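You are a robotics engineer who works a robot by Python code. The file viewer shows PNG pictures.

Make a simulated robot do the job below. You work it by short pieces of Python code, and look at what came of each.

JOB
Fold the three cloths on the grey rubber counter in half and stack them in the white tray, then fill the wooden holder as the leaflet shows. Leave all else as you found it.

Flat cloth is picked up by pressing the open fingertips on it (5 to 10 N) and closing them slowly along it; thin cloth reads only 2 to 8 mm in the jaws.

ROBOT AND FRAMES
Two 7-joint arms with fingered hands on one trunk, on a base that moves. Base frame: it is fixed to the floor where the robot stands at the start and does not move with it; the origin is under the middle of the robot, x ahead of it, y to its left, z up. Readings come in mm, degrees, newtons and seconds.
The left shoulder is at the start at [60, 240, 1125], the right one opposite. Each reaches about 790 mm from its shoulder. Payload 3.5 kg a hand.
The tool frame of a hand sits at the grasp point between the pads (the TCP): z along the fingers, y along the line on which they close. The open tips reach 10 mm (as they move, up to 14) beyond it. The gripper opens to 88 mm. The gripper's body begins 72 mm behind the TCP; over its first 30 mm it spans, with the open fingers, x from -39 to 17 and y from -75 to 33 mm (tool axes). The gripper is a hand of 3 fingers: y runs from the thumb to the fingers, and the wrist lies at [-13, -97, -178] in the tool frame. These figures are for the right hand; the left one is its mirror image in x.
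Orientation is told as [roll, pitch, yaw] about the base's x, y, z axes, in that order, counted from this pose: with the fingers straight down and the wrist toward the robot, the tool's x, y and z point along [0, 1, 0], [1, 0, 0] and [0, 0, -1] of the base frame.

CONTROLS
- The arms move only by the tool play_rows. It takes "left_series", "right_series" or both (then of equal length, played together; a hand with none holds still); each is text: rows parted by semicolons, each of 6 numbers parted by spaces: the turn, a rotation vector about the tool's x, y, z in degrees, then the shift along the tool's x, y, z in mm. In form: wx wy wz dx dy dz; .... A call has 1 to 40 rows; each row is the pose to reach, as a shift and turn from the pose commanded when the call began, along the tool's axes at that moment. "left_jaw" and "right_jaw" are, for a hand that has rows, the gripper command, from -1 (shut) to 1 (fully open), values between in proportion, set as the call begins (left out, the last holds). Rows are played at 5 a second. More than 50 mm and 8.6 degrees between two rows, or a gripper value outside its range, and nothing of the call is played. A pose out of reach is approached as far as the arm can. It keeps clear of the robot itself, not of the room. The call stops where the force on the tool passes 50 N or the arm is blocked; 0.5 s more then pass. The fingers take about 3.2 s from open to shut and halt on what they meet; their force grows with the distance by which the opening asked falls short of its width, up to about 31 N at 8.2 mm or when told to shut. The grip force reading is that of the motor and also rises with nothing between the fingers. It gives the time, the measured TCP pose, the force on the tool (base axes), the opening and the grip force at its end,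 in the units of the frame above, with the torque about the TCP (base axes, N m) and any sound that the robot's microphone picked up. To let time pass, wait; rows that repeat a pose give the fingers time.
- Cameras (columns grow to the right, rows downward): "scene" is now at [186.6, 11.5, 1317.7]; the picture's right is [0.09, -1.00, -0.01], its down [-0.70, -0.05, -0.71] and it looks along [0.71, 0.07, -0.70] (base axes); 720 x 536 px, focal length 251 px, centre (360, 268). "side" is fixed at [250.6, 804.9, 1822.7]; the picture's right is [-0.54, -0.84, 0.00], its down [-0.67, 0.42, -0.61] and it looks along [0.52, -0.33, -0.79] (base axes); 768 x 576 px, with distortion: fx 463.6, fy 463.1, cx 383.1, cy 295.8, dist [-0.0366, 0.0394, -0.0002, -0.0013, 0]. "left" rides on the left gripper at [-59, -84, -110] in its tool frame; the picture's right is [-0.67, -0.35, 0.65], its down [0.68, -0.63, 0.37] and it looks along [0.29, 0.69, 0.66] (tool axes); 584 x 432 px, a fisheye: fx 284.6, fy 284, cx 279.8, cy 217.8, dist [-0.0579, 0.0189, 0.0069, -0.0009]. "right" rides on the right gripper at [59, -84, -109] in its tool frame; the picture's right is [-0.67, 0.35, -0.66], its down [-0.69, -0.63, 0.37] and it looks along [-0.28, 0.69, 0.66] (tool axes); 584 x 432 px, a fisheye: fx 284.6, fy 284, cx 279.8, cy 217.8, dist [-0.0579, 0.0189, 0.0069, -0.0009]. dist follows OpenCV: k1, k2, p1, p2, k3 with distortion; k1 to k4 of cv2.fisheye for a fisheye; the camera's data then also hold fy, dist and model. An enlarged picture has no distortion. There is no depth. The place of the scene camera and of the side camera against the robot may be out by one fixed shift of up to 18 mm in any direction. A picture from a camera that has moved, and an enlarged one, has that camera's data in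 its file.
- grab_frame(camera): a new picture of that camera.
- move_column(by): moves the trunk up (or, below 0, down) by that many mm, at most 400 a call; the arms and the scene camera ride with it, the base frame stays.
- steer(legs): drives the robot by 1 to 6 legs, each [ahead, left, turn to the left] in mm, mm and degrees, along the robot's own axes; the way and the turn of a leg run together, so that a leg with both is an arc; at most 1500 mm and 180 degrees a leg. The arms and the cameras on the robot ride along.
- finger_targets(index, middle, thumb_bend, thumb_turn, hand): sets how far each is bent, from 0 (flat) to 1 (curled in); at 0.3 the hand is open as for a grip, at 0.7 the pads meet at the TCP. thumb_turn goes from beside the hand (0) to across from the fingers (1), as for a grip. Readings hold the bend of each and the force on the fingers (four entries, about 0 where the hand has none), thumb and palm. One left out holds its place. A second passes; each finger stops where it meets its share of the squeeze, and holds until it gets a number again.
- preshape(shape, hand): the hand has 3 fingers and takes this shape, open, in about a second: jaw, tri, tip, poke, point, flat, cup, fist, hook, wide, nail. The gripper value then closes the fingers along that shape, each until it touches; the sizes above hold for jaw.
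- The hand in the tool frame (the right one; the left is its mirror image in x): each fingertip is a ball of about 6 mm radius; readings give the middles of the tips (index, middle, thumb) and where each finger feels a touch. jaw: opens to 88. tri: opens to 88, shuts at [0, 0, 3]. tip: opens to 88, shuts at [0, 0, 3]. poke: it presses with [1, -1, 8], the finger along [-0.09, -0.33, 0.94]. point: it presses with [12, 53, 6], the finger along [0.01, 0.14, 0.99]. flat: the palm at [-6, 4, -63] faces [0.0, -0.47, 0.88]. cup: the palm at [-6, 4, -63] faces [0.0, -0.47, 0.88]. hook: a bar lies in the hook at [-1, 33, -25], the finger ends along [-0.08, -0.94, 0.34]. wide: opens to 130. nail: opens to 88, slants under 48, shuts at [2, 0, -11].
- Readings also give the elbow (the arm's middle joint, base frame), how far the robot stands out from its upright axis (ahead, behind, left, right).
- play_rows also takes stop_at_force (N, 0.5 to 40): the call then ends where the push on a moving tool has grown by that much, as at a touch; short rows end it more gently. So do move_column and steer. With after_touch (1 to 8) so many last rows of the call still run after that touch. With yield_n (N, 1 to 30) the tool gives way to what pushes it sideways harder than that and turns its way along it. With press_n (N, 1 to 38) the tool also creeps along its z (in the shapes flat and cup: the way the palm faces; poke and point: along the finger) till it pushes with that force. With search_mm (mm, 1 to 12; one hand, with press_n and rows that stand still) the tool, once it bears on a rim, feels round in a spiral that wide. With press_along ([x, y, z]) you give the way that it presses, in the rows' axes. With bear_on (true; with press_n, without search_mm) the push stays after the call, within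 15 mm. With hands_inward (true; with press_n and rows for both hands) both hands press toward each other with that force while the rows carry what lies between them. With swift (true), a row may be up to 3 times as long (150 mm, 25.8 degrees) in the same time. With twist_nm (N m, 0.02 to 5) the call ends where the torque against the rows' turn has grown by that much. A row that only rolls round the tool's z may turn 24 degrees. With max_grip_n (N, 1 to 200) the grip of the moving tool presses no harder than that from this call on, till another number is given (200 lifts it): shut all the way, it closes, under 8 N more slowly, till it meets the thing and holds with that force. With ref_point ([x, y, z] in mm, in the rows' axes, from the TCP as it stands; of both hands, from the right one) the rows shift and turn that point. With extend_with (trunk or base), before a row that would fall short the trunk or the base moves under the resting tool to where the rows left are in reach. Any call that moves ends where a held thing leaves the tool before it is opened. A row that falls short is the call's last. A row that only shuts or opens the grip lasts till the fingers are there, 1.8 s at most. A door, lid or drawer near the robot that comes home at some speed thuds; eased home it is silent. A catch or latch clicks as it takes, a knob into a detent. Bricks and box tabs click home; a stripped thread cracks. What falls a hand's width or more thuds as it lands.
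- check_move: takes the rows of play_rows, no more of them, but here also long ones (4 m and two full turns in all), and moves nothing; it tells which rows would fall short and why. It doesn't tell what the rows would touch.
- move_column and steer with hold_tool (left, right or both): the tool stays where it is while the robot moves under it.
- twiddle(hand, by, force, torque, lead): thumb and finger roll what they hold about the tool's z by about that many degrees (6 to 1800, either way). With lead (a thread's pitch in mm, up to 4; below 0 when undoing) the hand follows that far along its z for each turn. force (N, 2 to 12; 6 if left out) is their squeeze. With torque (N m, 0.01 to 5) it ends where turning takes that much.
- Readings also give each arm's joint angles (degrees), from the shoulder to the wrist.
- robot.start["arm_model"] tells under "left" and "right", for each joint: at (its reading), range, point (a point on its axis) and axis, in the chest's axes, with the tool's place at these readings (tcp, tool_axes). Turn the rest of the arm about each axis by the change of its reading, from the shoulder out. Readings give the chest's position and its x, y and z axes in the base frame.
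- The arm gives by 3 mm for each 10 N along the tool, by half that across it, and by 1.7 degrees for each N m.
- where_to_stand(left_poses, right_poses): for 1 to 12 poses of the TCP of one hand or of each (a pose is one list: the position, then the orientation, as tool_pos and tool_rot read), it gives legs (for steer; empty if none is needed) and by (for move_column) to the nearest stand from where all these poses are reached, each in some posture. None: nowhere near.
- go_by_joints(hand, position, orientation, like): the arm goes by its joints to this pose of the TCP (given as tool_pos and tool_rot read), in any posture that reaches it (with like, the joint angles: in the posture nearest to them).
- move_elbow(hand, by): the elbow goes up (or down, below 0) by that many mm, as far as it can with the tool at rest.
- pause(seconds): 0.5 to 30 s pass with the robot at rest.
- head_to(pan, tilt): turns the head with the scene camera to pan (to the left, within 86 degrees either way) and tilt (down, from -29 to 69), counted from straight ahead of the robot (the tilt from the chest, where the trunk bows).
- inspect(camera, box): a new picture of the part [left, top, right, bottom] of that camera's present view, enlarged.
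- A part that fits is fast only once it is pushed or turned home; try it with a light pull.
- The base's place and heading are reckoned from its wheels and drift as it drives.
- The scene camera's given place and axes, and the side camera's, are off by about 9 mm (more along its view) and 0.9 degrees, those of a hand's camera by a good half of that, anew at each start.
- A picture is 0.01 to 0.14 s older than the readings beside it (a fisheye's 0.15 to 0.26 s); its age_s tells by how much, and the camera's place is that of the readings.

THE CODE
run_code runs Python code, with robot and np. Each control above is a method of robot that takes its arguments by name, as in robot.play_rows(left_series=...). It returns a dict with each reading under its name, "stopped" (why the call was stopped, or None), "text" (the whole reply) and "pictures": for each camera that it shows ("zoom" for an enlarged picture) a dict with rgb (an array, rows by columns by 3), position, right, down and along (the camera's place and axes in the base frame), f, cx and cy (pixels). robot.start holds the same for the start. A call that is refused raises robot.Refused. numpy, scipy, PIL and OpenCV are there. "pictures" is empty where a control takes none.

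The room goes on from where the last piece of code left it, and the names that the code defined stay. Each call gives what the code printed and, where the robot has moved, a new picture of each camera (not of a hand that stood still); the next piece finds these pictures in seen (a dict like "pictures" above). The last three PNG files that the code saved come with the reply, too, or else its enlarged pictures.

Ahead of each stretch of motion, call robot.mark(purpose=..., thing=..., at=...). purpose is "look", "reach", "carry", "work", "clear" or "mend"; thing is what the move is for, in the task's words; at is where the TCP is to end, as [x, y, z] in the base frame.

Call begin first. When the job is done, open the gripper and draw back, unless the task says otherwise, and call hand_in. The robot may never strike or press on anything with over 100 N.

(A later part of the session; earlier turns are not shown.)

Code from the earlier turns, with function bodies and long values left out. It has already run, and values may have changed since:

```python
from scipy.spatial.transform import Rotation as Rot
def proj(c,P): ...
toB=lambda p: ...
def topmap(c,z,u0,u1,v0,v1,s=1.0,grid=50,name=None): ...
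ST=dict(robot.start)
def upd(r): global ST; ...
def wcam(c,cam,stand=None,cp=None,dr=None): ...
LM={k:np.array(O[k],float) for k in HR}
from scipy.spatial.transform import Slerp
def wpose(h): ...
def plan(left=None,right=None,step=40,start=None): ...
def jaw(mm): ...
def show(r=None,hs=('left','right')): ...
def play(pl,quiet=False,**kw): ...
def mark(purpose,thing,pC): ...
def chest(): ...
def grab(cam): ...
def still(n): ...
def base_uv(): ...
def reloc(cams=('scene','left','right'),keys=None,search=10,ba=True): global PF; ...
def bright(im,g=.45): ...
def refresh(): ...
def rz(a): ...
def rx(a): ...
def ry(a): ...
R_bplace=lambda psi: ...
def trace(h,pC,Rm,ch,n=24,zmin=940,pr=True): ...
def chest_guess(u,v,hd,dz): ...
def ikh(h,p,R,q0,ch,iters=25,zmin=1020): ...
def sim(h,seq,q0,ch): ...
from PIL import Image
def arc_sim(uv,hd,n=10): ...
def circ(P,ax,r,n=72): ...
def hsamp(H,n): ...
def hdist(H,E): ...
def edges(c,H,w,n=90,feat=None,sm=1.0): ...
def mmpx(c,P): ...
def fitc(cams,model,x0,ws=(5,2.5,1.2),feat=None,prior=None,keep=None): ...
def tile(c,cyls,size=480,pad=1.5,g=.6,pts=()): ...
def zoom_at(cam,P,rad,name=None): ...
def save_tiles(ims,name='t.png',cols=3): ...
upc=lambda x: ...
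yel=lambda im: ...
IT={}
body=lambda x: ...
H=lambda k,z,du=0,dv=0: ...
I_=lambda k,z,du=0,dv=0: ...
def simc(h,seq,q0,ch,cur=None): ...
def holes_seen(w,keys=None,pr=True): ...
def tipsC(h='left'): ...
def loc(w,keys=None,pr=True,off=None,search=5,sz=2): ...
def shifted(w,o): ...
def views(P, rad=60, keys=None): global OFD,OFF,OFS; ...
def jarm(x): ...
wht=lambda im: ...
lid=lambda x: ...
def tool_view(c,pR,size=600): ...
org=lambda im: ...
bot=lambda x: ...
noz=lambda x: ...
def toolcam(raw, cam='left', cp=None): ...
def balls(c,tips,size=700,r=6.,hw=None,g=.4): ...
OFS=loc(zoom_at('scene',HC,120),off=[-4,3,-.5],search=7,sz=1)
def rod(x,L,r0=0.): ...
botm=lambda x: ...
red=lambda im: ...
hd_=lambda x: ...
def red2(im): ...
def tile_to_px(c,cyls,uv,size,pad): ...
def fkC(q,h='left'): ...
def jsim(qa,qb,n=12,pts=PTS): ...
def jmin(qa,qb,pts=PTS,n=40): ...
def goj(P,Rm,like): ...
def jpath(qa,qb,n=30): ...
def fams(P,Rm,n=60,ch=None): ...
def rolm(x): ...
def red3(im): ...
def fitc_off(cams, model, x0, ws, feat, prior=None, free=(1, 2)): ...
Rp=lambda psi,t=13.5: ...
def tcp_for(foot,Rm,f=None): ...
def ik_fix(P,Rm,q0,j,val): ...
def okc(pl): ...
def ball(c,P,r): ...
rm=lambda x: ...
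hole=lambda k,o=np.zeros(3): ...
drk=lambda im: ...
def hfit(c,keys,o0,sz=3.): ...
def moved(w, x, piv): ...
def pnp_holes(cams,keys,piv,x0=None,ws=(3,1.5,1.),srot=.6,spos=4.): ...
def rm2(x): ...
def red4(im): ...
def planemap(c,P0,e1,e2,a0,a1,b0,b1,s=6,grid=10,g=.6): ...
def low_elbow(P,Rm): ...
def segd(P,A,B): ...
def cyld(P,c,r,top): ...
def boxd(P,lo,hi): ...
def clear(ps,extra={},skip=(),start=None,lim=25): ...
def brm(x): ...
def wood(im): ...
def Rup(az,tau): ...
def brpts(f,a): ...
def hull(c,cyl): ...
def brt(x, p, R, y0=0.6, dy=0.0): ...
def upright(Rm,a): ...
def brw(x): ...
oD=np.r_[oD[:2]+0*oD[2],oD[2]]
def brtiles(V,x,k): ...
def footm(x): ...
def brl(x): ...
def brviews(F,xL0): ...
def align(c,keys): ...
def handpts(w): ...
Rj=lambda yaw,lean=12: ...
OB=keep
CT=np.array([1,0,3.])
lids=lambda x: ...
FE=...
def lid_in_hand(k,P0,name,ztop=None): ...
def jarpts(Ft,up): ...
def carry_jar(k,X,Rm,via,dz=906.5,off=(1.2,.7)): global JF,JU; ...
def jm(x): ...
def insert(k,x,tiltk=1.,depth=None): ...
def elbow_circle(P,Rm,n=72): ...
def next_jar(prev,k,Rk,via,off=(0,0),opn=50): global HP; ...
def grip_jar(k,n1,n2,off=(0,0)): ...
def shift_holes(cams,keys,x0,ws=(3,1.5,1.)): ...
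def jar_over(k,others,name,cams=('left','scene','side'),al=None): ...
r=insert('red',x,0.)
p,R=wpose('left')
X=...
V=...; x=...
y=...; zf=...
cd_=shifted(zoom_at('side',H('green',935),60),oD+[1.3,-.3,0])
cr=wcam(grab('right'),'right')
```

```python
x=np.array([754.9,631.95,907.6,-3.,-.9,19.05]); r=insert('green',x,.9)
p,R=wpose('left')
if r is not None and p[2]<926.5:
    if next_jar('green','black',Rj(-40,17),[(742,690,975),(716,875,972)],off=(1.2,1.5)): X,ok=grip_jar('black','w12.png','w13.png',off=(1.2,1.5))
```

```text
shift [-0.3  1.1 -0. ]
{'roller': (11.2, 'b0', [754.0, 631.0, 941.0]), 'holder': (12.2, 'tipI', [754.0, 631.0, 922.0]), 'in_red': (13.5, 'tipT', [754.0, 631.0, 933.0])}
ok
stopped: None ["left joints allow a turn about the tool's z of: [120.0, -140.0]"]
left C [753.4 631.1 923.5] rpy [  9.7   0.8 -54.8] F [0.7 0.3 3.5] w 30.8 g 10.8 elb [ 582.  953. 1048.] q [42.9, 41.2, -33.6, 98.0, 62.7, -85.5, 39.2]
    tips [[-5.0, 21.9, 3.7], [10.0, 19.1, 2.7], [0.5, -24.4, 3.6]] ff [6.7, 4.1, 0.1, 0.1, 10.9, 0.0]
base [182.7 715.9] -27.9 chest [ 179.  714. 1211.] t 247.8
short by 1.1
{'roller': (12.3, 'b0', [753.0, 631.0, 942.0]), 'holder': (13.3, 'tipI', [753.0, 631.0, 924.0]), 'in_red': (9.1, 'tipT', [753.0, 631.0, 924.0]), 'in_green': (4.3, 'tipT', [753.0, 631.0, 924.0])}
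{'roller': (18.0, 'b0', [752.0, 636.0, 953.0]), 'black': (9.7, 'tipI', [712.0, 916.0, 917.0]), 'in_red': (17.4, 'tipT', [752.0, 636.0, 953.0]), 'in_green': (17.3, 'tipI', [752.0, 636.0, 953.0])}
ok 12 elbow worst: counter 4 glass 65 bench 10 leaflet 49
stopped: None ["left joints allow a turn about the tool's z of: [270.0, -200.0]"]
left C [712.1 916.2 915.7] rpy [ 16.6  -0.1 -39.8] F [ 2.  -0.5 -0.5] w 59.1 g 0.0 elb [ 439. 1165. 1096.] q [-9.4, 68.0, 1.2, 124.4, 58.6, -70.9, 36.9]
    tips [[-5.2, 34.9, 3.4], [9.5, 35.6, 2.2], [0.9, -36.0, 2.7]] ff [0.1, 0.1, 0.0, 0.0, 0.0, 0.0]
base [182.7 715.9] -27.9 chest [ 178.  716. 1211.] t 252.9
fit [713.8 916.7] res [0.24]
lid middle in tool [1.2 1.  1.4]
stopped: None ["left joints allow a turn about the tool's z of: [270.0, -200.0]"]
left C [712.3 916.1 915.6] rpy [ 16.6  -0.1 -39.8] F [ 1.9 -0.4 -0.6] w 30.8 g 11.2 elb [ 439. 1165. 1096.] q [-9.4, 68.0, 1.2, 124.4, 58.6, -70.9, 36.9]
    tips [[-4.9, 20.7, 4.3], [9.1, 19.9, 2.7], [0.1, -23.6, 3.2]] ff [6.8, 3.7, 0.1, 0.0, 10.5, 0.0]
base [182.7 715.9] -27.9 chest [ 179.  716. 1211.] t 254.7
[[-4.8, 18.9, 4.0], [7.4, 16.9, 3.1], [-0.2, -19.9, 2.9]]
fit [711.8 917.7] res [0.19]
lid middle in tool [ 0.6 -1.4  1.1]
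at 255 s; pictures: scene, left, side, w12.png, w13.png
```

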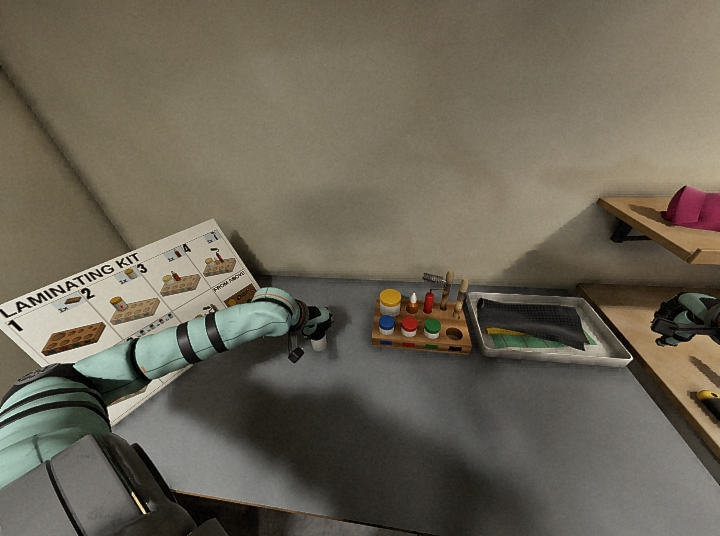

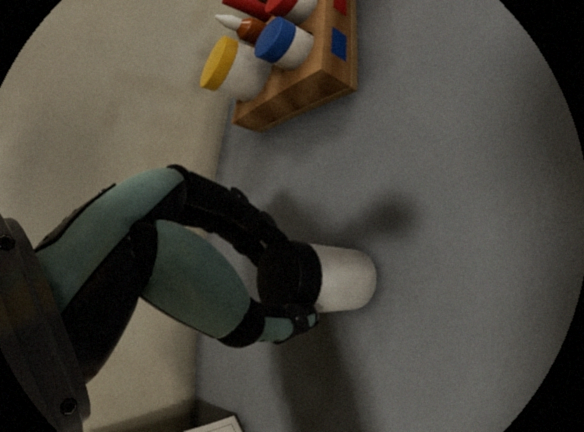

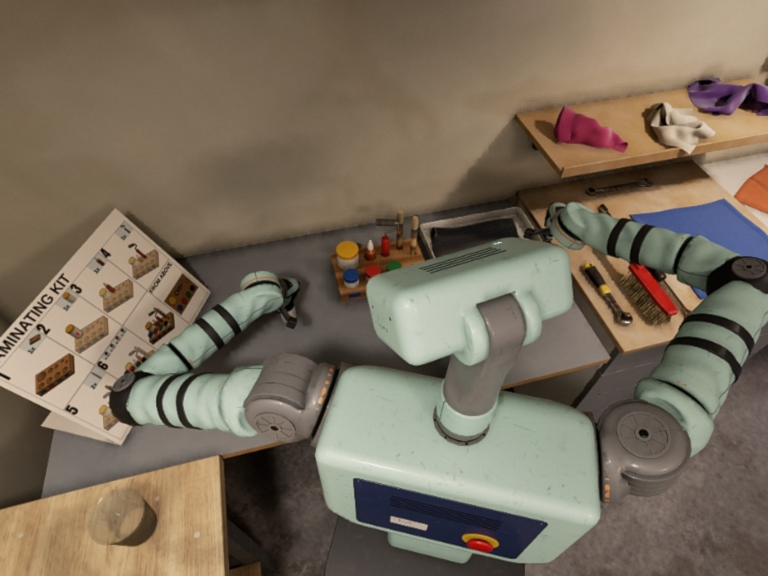

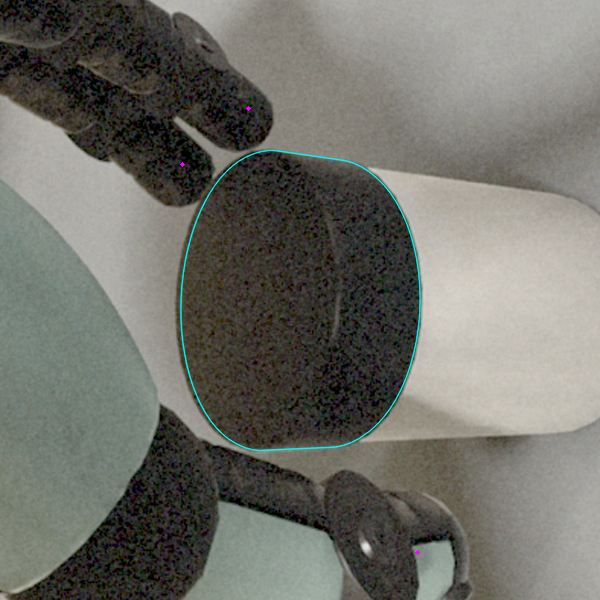

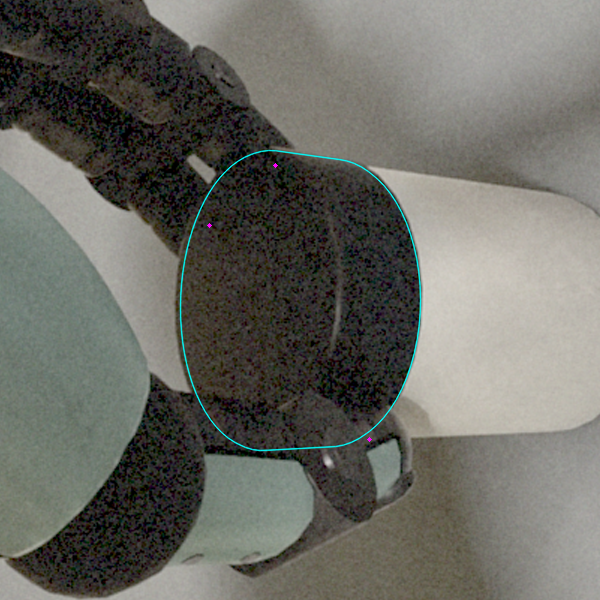

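```python
cs_=shifted(zoom_at('scene',H('b2',960),100),OFS+[.5,0,0]); cd_=shifted(zoom_at('side',H('b2',960),100),oD+[.5,-.3,0])
BL={}
for k in ('b2','b1'):
    y=fitc([cs_,cd_],lambda y:[(H(k,900,y[0]*.2,y[1]*.2),H(k,1000,y[0]*1.2,y[1]*1.2),[(5,8),(120,8),(130,5.5)])],[0,0],ws=(5,3,1.5)); BL[k]=y
save_tiles([tile(c,[(H(k,900,y[0]*.2,y[1]*.2),H(k,1000,y[0]*1.2,y[1]*1.2),[(5,8),(120,8),(130,5.5)]) for k,y in BL.items()],pad=1.2,size=600) for c in (cs_,cd_)],'w14.png')
for n,k in (('brushB','b2'),('brushA','b1')): OB[n]=(lambda k,y:lambda P:segd(P,H(k,900),H(k,1025,y[0]*1.45,y[1]*1.45))-9)(k,BL[k])
HP=handpts(34)
if carry_jar('black',X,Rj(-57,17),[(708,905,950),(690,770,975),(692,625,982),(736,578,978)],off=(-1.5,-.3)):
    x,V=jar_over('black',['b2'],'w15.png',cams=('left','scene'))
```

```text
fit [0.1 0.7] res [0.41, 0.44]
fit [0.7 0.4] res [0.33, 0.49]
{'holder': (6.5, 'rim9', [751.0, 574.0, 960.0]), 'brushB': (24.0, 'dip', [751.0, 574.0, 960.0]), 'in_blue': (23.5, 'rim0', [690.0, 745.0, 977.0]), 'in_red': (23.4, 'rim0', [691.0, 692.0, 980.0]), 'in_green': (14.6, 'rim2', [714.0, 594.0, 980.0])}
ok 17 916
stopped: stopped in row 8 (left hand): the held thing left the tool; the commanded pose is now the measured one ["left joints allow a turn about the tool's z of: [290.0, -110.0]", 'stopped in row 8 (left hand): the held thing left the tool; the commanded pose is now the measured one']
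left C [689.6 761.6 975.6] rpy [ 16.7  -0.1 -45.9] F [ 1.2 -0.9 -0.6] w 6.5 g 0.0 elb [ 547. 1071. 1079.] q [26.6, 60.8, -23.5, 130.6, 67.3, -101.4, 60.6]
    tips [[-5.4, 8.1, 4.1], [8.9, 8.4, 4.4], [0.5, -9.8, 2.4]] ff [0.1, 0.1, 0.0, 0.0, 0.1, 0.0]
base [182.7 715.9] -27.9 chest [ 178.  716. 1212.] t 256.8
hand offset [-9.01  6.08  6.14] [0.16, 1.18]
Traceback (most recent call last):
  File "code182", line 17, in jar_over
    if 'scene' in cams: V['scene']=align(shifted(zoom_at('scene',F+[0,-10,15],60),OFS+[1,0,0]),[k]+others[:1])
                                   ~~~~~^^^^^^^^^^^^^^^^^^^^^^^^^^^^^^^^^^^^^^^^^^^^^^^^^^^^^^^^^^^^^^^^^^^^^^
  File "code171", line 3, in align
    o=fitc([c],mod,[0,0],ws=(2,1.2,1.),feat=drk); return shifted(c,[o[0],o[1],0])
  File "code96", line 39, in fitc
    so=least_squares(f,x,loss='cauchy',f_scale=.3,diff_step=None,x_scale=1.); x=so.x
  File "code96", line 38, in f
    return np.concatenate(r)
           ~~~~~~~~~~~~~~^^^
ValueError: need at least one array to concatenate
at 257 s; pictures: scene, left, side, w14.png
```

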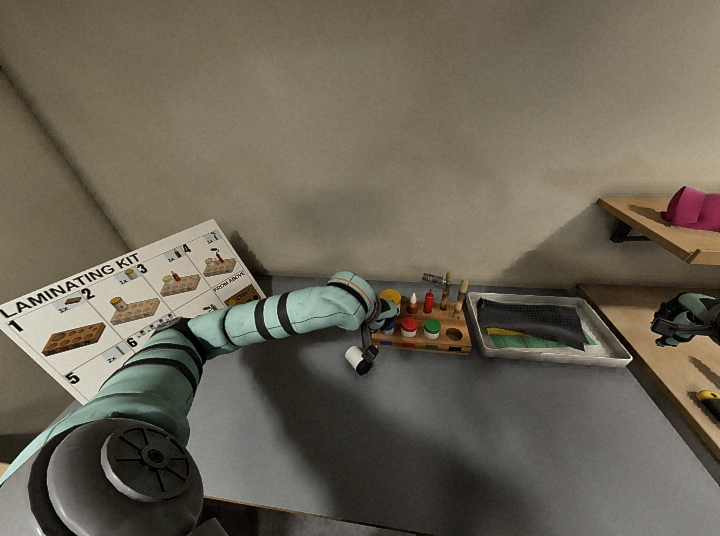

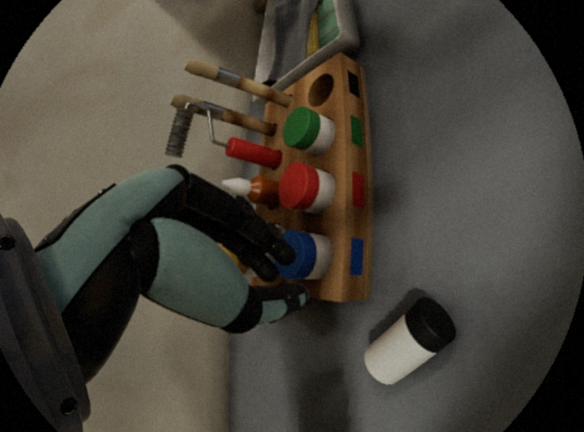

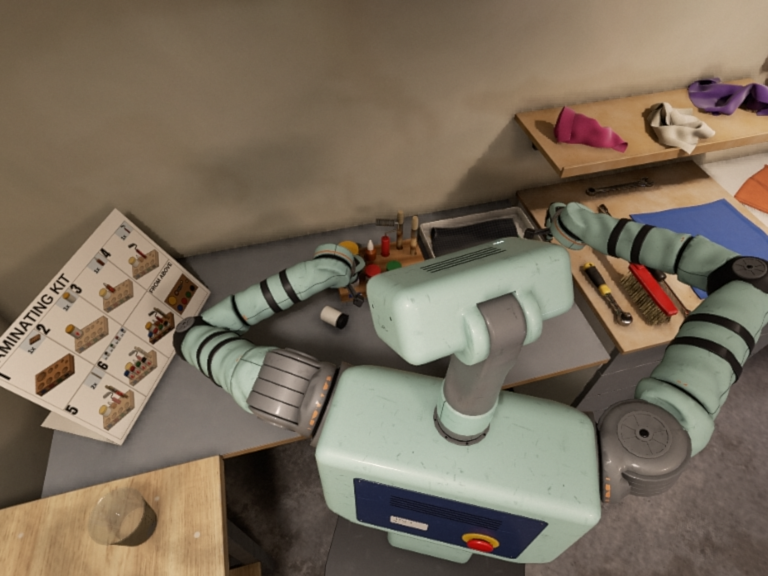

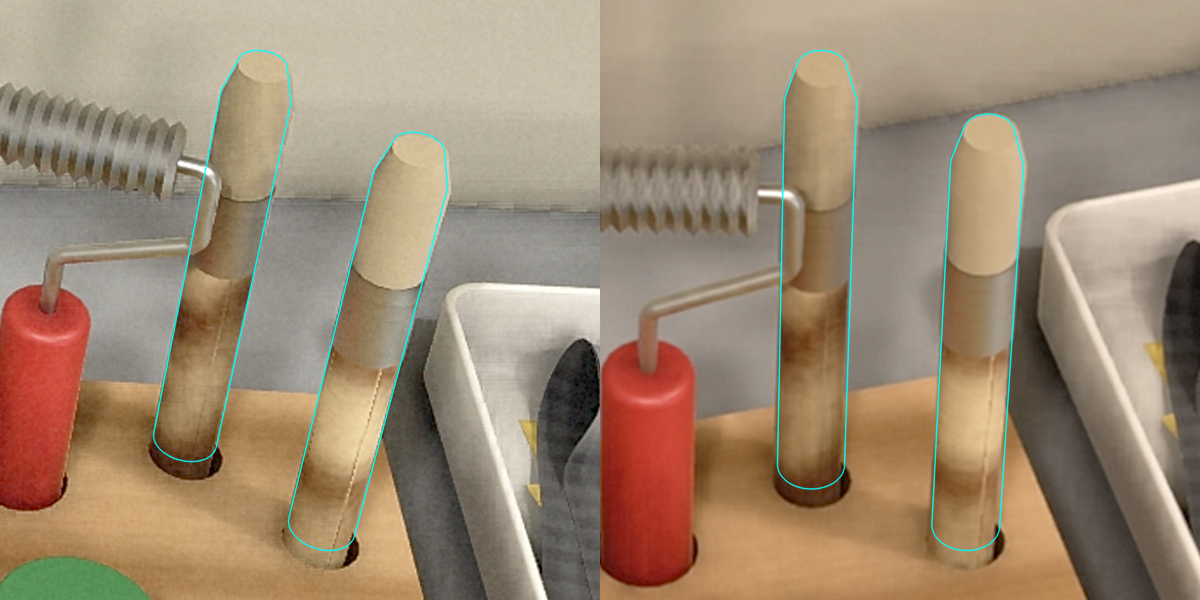

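```python
print(ST['text'][-500:])
a0=grab('side')['rgb'].astype(int); r=upd(robot.pause(seconds=0.5)); a1=grab('side')['rgb'].astype(int)
print(ST['time'], np.abs(a1-a0)[280:360,290:380].max())
p,R=wpose('left'); Pj=np.array([650,810,882.])
cl_=zoom_at('left',Pj,70); cs_=shifted(zoom_at('scene',Pj,90),OFS); cd_=zoom_at('side',Pj,90)
Image.fromarray(np.hstack([bright(topmap(c,881.6,580,730,730,880,4.,grid=10),.6) for c in (cl_,cs_,cd_)])).save('x1.png')
```

```text
12.2]
right_elbow: [336.0, 135.0, 1293.0]
left joints allow a turn about the tool's z of: [290.0, -110.0]
trunk travel left (down, up): [-287.0, 167.0]
robot x, y, heading: [390.6, 627.1, -45.5]
stands out: [670.0, 250.0, 560.0, 460.0]
chest position: [386.5, 628.1, 1211.6]
chest axes: [[0.7027, -0.7072, -0.0779], [0.7093, 0.7049, -0.0008], [0.0555, -0.0547, 0.997]]
head pan, tilt: [35.9, 33.0]
stopped in row 8 (left hand): the held thing left the tool; the commanded pose is now the measured one
257.4 45
at 258 s; pictures: scene, left, side, x1.png
```

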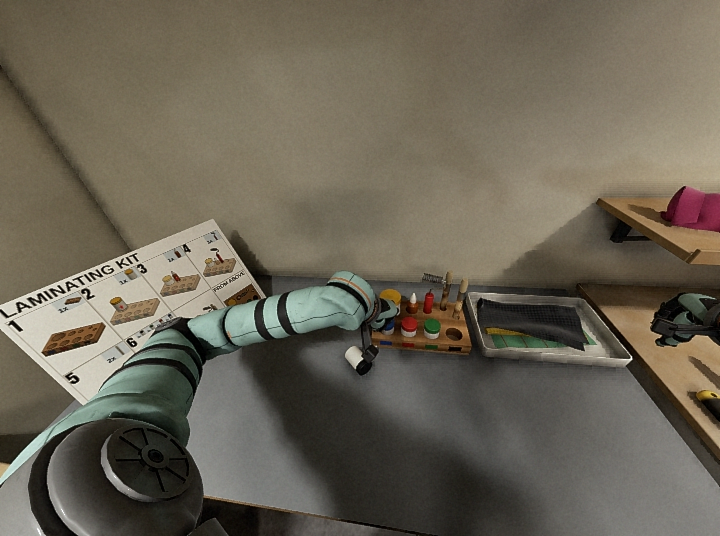

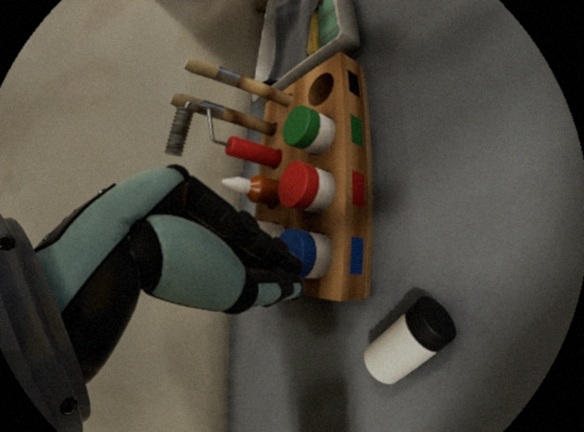

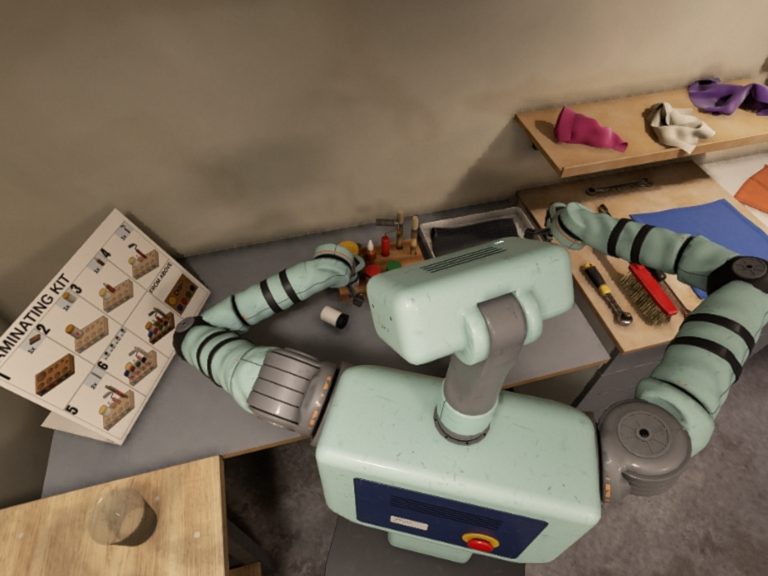

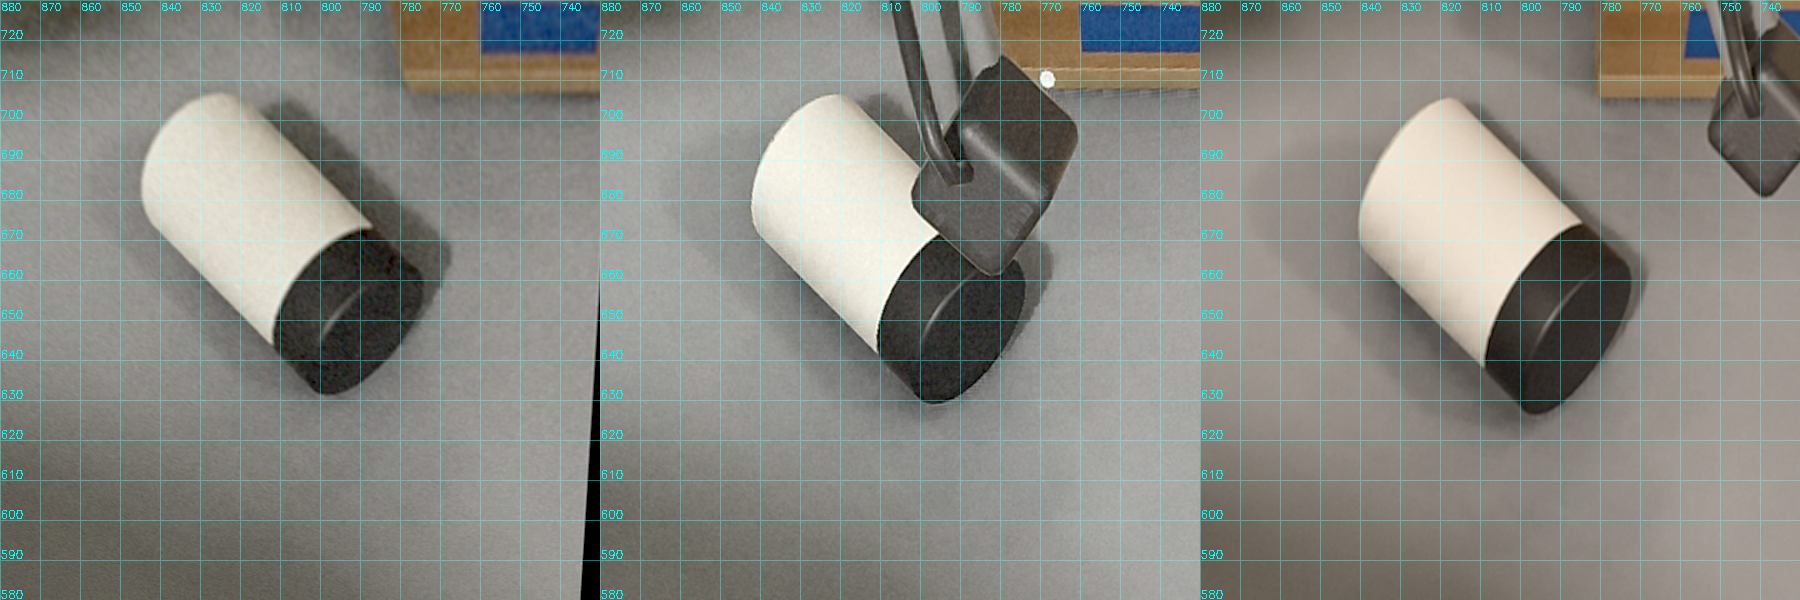

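```python
p,R=wpose('left'); cfull=wcam(grab('left'),'left'); cl_=zoom_at('left',np.array([668,806,882.]),60)
xL=shift_holes([cfull],[['black']],[-.5,0,1]) 
def jl(x):
    a=np.array([np.cos(np.radians(x[2])),np.sin(np.radians(x[2])),.009]); A=np.array([x[0],x[1],881.4])
    return [(A,A+a,[(0,17.7),(1.3,19.),(46.5,19.)]),(A+a*46.5,A+a*59.1,19.5,19.5,.8)]
for n,c in (('left',shifted(cl_,[0,0,-1])),('scene',cs_),('side',cd_)):
    y=fitc([c],jl,[689,827,-135],ws=(4,2,1.2),feat=[wht,drk])
    if n=='left': JL=y
save_tiles([tile(c,jl(JL),pad=1.4,size=600) for c in (shifted(cl_,[0,0,-1]),cs_,cd_)],'x2.png')
a_=np.array([np.cos(np.radians(JL[2])),np.sin(np.radians(JL[2])),0]); yaw=JL[2]+90; print(yaw)
Cj=np.array([JL[0],JL[1],881.7])+a_*36
ch=chest(); OB.pop('black',None)
for lam in (35,42,50):
    Rk=Rj(yaw,lam); g=Cj-Rk@CT-[0,0,1]; Ru=Rj(yaw,lam-90); u_=np.array([655,802,900.])
    pl=plan(left=[(g-Rk[:,2]*55+[0,0,15],Rk),(g,Rk)],step=40)
    HP=handpts(60); print(lam,okc(pl),'|',okc({'left':pl['left']+[(g+[0,0,20],Rj(yaw,lam-30)),(u_+[0,0,10],Rj(yaw,lam-60)),(u_,Ru)]})); clear(pl['left'],lim=30)
    simc('left',[('pre',g-Rk[:,2]*55+[0,0,15],Rk),('g',g,Rk),('mid',g+[0,0,20],Rj(yaw,lam-45)),('up',u_,Ru),('top',u_+[0,0,18],Rj(yaw,0))],ST['left_joint angles'],ch)
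```

```text
hand offset [-11.34   9.6    8.45] [0.09]
fit [ 688.8  829.8 -135.4] res [0.04, 0.46]
fit [ 688.5  829.  -135.5] res [0.05, 0.39]
fit [ 686.8  827.8 -135.2] res [0.06, 0.42]
-45.387209336496824
35 ok | ok
{'holder': (22.1, 'tipF', [661.0, 803.0, 883.0]), 'counter': (8.9, 'tipI', [661.0, 803.0, 883.0])}
pre        err 0 mg 4 [  22.   55.  -38.  140.   48. -122.   71.] elb [ 525. 1061. 1040.] minz 1040
g          err 0 mg 8 [  18.   60.  -44.  132.   32. -100.   66.] elb [ 513. 1087. 1053.] minz 1048
mid        err 0 mg 12 [ 13.  81. -30. 122.  72. -46.  44.] elb [ 508. 1142. 1152.] minz 1067
up         err 0 mg 23 [  4.  62. -14.  93. 141. -62.   0.] elb [ 473. 1126. 1061.] minz 1061
top        err 0 mg 15 [ 10.  76. -23. 129.  64. -63.  53.] elb [ 503. 1140. 1129.] minz 1069
42 ok | ok
{'holder': (22.5, 'tipF', [661.0, 803.0, 882.0]), 'counter': (8.3, 'tipI', [661.0, 803.0, 882.0])}
pre        err 0 mg 5 [  23.   51.  -44.  139.   42. -129.   72.] elb [ 524. 1044. 1025.] minz 1025
g          err 0 mg 8 [  22.   59.  -51.  131.   29. -108.   70.] elb [ 524. 1074. 1052.] minz 1041
mid        err 0 mg 11 [ 18.  82. -36. 125.  61. -50.  54.] elb [ 517. 1137. 1160.] minz 1066
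up         err 0 mg 21 [  6.  71. -22.  98. 140. -51.  -4.] elb [ 488. 1138. 1100.] minz 1100
top        err 0 mg 15 [ 18.  83. -34. 129.  61. -56.  59.] elb [ 518. 1138. 1166.] minz 1114
50 ok | ok
{'holder': (23.0, 'tipF', [661.0, 802.0, 882.0]), 'counter': (7.7, 'tipI', [661.0, 802.0, 882.0])}
pre        err 0 mg 6 [  24.   47.  -50.  137.   35. -136.   72.] elb [ 519. 1027. 1009.] minz 1009
g          err 0 mg 11 [  25.   57.  -58.  129.   25. -116.   73.] elb [ 530. 1060. 1045.] minz 1029
mid        err 0 mg 11 [ 22.  81. -41. 129.  53. -59.  63.] elb [ 526. 1129. 1158.] minz 1057
up         err 0 mg 17 [ 12.  80. -33. 104. 136. -38.  -7.] elb [ 505. 1143. 1144.] minz 1144
top        err 0 mg 14 [ 27.  88. -47. 130.  57. -51.  63.] elb [ 529. 1132. 1194.] minz 1162
at 258 s; pictures: scene, side, x2.png
```

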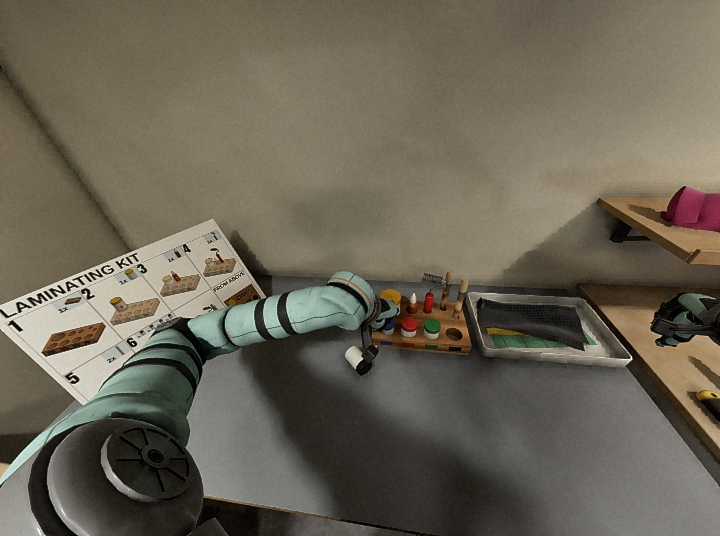

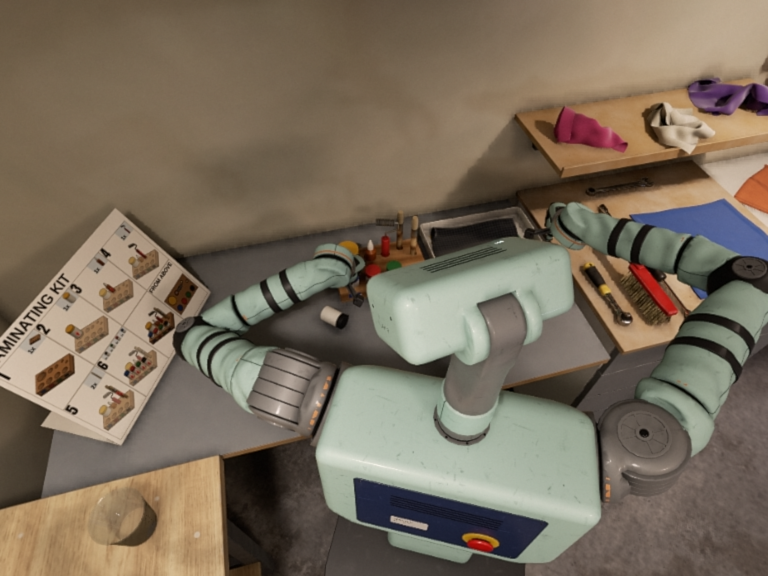

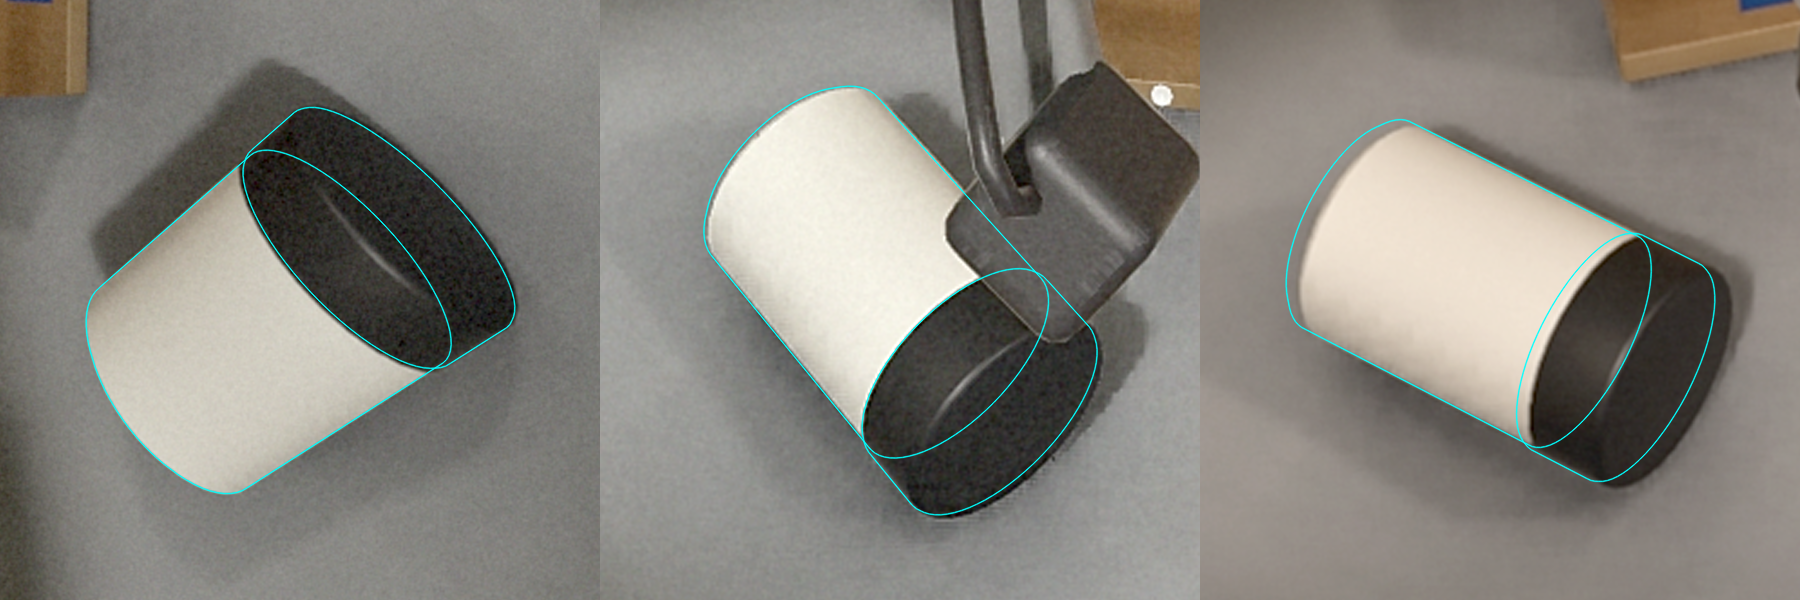

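```python
lam=45; Rk=Rj(yaw,lam); g=Cj-Rk@CT-[0,0,1]; p,R=wpose('left'); sl=Slerp([0,1],Rot.from_matrix([R,Rk]))
pl=plan(left=[(g+[4,-10,68],sl(.6).as_matrix()),(g+[-2,-2,36],sl(.97).as_matrix()),(g,Rk)],step=24); pl['left']+=[pl['left'][-1]]*2
OB['lying']=lambda P:segd(P,np.r_[JL[:2],881.7]+a_*10,np.r_[JL[:2],881.7]+a_*52)-19.5
HP=handpts(58); m=clear(pl['left']); s=okc(pl); print(s,len(pl['left']),[int(P[2]) for P,_ in pl['left']])
if s=='ok' and m>4:
    mark('mend','black-lid jar',g)
    # the fingers need 2 s to open from shut: start the move slowly while they do
    pl['left']=[(p+(pl['left'][0][0]-p)*f,R) for f in (.2,.4,.6)]+pl['left']
    play(pl,left_jaw=jaw(58))
```

```text
{'holder': (23.4, 'tipF', [661.0, 803.0, 882.0]), 'counter': (8.1, 'tipI', [661.0, 803.0, 882.0]), 'lying': (9.2, 'tipI', [661.0, 802.0, 889.0])}
ok 12 [973, 970, 963, 956, 948, 937, 923, 903, 888, 882, 882, 882]
stopped: None ["left joints allow a turn about the tool's z of: [320.0, -120.0]"]
left C [660.6 802.5 882.6] rpy [ 45.1   0.  -45.5] F [-0.1 -1.1  1. ] w 58.9 g 0.2 elb [ 511. 1072. 1035.] q [19.1, 55.5, -48.9, 131.0, 25.3, -110.8, 66.4]
    tips [[-5.4, 35.2, 3.7], [8.4, 34.9, 2.4], [-0.1, -35.3, 2.8]] ff [0.0, 0.0, 0.0, 0.0, 0.0, 0.0]
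base [182.7 715.9] -27.9 chest [ 178.  715. 1212.] t 260.7
at 261 s; pictures: scene, left, side
```

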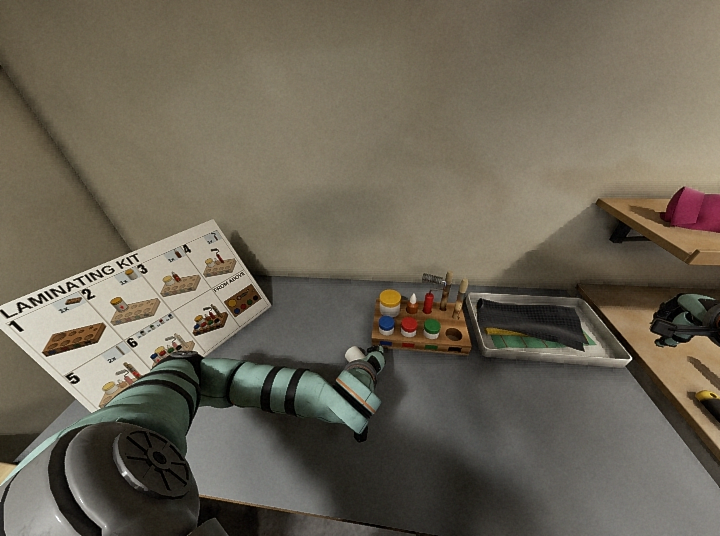

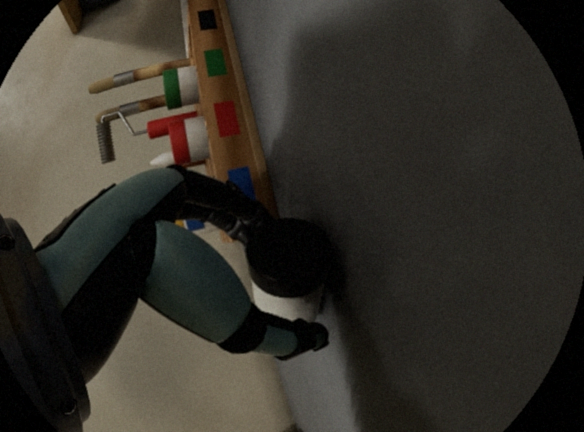

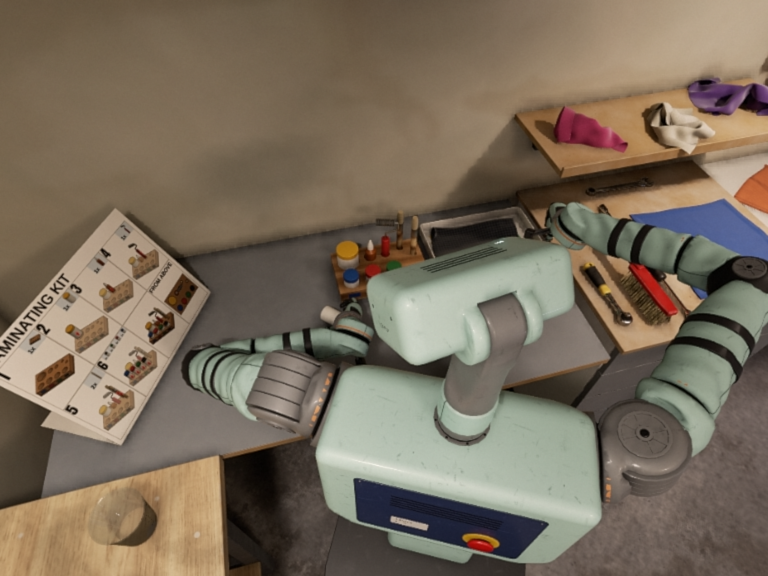

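```python
p,R=wpose('left'); c=zoom_at('left',p,48)
def jfree(x):
    a=np.array([np.cos(np.radians(x[2])),np.sin(np.radians(x[2])),.009]); A=np.array([x[0],x[1],x[3]])
    return [(A,A+a,[(0,17.7),(1.3,19.),(46.5,19.)]),(A+a*46.5,A+a*59.1,19.5,19.5,.8)]
y=fitc([c],lambda x:jfree([x[0],x[1],JL[2],x[2]]),[JL[0],JL[1],880.5],ws=(3,2,1.2),feat=[wht,drk])
A=np.array(y); 
for n,t in zip(('index','middle','thumb'),tipsC()): d=t-A; print(n,'s',(d@a_).round(1),'above axis',(d[2]-.3).round(1),'side',(d@R[:,1]).round(1))
Image.fromarray(tile(c,jfree([y[0],y[1],JL[2],y[2]]),pad=1.5,size=700,g=.4,pts=tipsC())).save('x3.png')
```

```text
fit [685.3 829.3 881.4] res [0.4, 0.12]
index s 37.7 above axis -5.6 side 37.1
middle s 28.9 above axis 5.1 side 36.8
thumb s 34.4 above axis -1.2 side -33.4
at 261 s; pictures: x3.png
```

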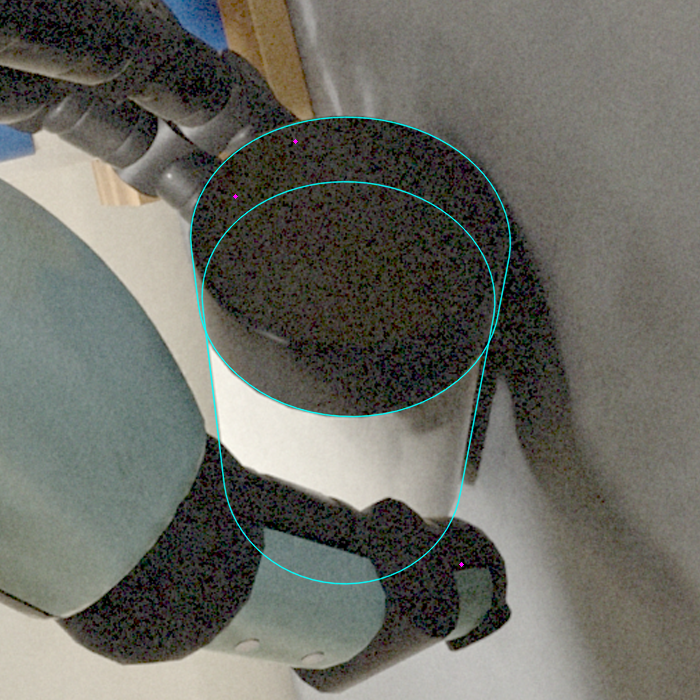

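```python
r=upd(robot.play_rows(left_series=still(1),left_jaw=-1,max_grip_n=13)); show(r,['left']); print(ST['left_touch'])
p,R=wpose('left'); c=zoom_at('left',p,48)
y=fitc([c],lambda x:jfree([x[0],x[1],JL[2],x[2]]),y,ws=(3,2,1.2),feat=[wht,drk]); A=np.array(y)
for n,t in zip(('index','middle','thumb'),tipsC()): d=t-A; print(n,'s',(d@a_).round(1),'above axis',(d[2]-.3).round(1),'side',(d@R[:,1]).round(1))
Image.fromarray(tile(c,jfree([y[0],y[1],JL[2],y[2]]),pad=1.5,size=700,g=.4,pts=tipsC())).save('x4.png')
```

```text
stopped: None ["left joints allow a turn about the tool's z of: [320.0, -120.0]"]
left C [660.7 802.2 882. ] rpy [ 45.    0.  -45.5] F [ 0.1 -1.   0.4] w 30.8 g 12.9 elb [ 511. 1071. 1034.] q [19.1, 55.4, -49.0, 130.9, 25.3, -110.7, 66.4]
    tips [[-5.1, 21.8, 3.3], [10.3, 20.5, 2.8], [-0.5, -24.3, 1.8]] ff [8.3, 3.5, 0.0, 0.0, 12.1, 0.0]
base [182.7 715.9] -27.9 chest [ 178.  715. 1212.] t 262.5
[[-4.8, 17.9, 3.0], [9.1, 15.7, 3.5], [-0.1, -20.4, 2.8]]
fit [685.  830.1 881.3] res [0.37, 0.14]
index s 38.2 above axis -5.6 side 24.7
middle s 27.7 above axis 5.7 side 23.4
thumb s 35.9 above axis -1.3 side -21.4
at 263 s; pictures: scene, left, side, x4.png
```

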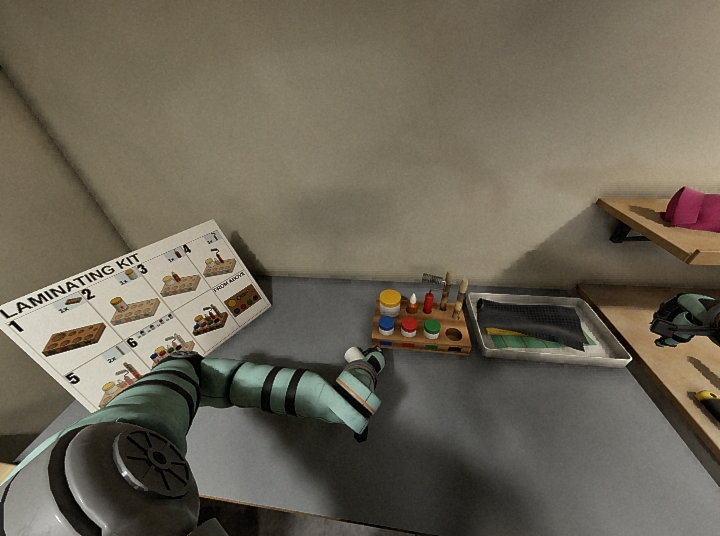

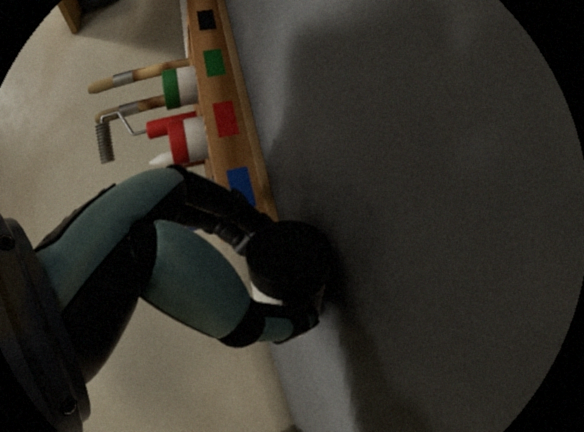

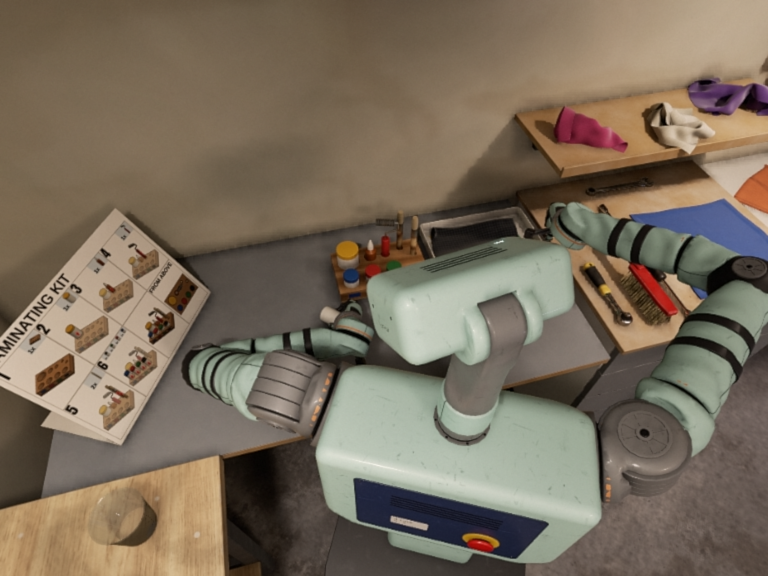

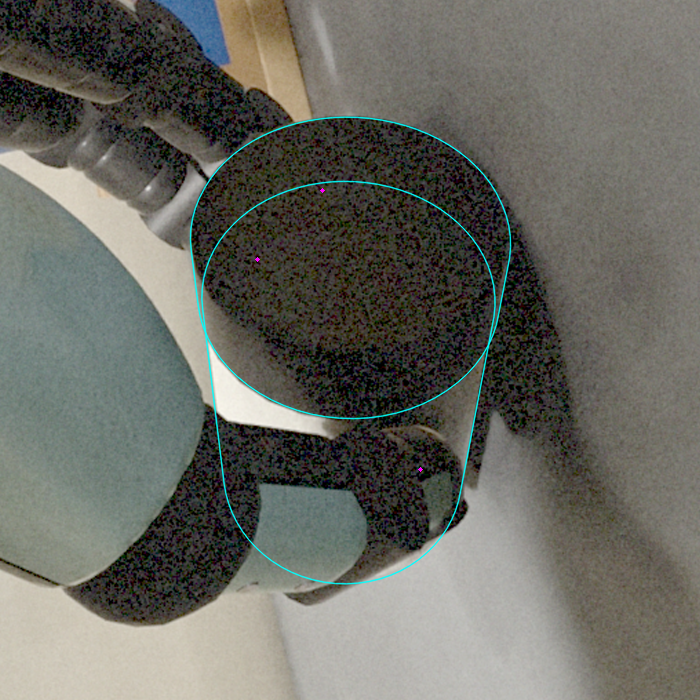

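```python
print(wpose('left'))
print(A,a_,yaw)
print(OB.keys())
print(IT['black'])
```

```text
(array([660.69, 802.23, 882.  ]), array([[ 0.5 ,  0.7 ,  0.5 ],
       [ 0.5 , -0.71,  0.5 ],
       [ 0.71,  0.  , -0.71]]))
[685.01 830.14 881.34] [-0.71 -0.7   0.  ] -45.387209336496824
dict_keys(['yellow', 'bottle', 'roller', 'holder', 'wall', 'counter', 'tray', 'brushA', 'brushB', 'leaflet', 'in_blue', 'in_red', 'in_green', 'lying'])
[712.23 915.64 909.1  921.5   19.42]
at 263 s; pictures: none, as the robot has not moved
```

```python
print(OFS,oD,FE)
Pm=A+a_*30
cs=[zoom_at('left',Pm,70),shifted(zoom_at('scene',Pm,90),OFS),shifted(zoom_at('side',Pm,90),oD)]
M=jfree([A[0],A[1],-135.4,A[2]])
save_tiles([tile(c,M,pad=2.2,size=600,g=.55,pts=tipsC()) for c in cs],'a1.png')
print(ST['left_fingertips'],ST['left_finger forces'],ST['left_touch'])
```

```text
[-4.03  2.77 -0.55] [-1.09 -0.58  0.  ] {'blue': <function <lambda> at 0x7fc141e24a40>, 'red': <function <lambda> at 0x7fc141e249a0>, 'green': <function <lambda> at 0x7fc141e24860>, 'black': <function <lambda> at 0x7fc141debce0>}
[[-5.1, 21.8, 3.3], [10.3, 20.5, 2.8], [-0.5, -24.3, 1.8]] [8.3, 3.5, 0.0, 0.0, 12.1, 0.0] [[-4.8, 17.9, 3.0], [9.1, 15.7, 3.5], [-0.1, -20.4, 2.8]]
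at 263 s; pictures: a1.png
```

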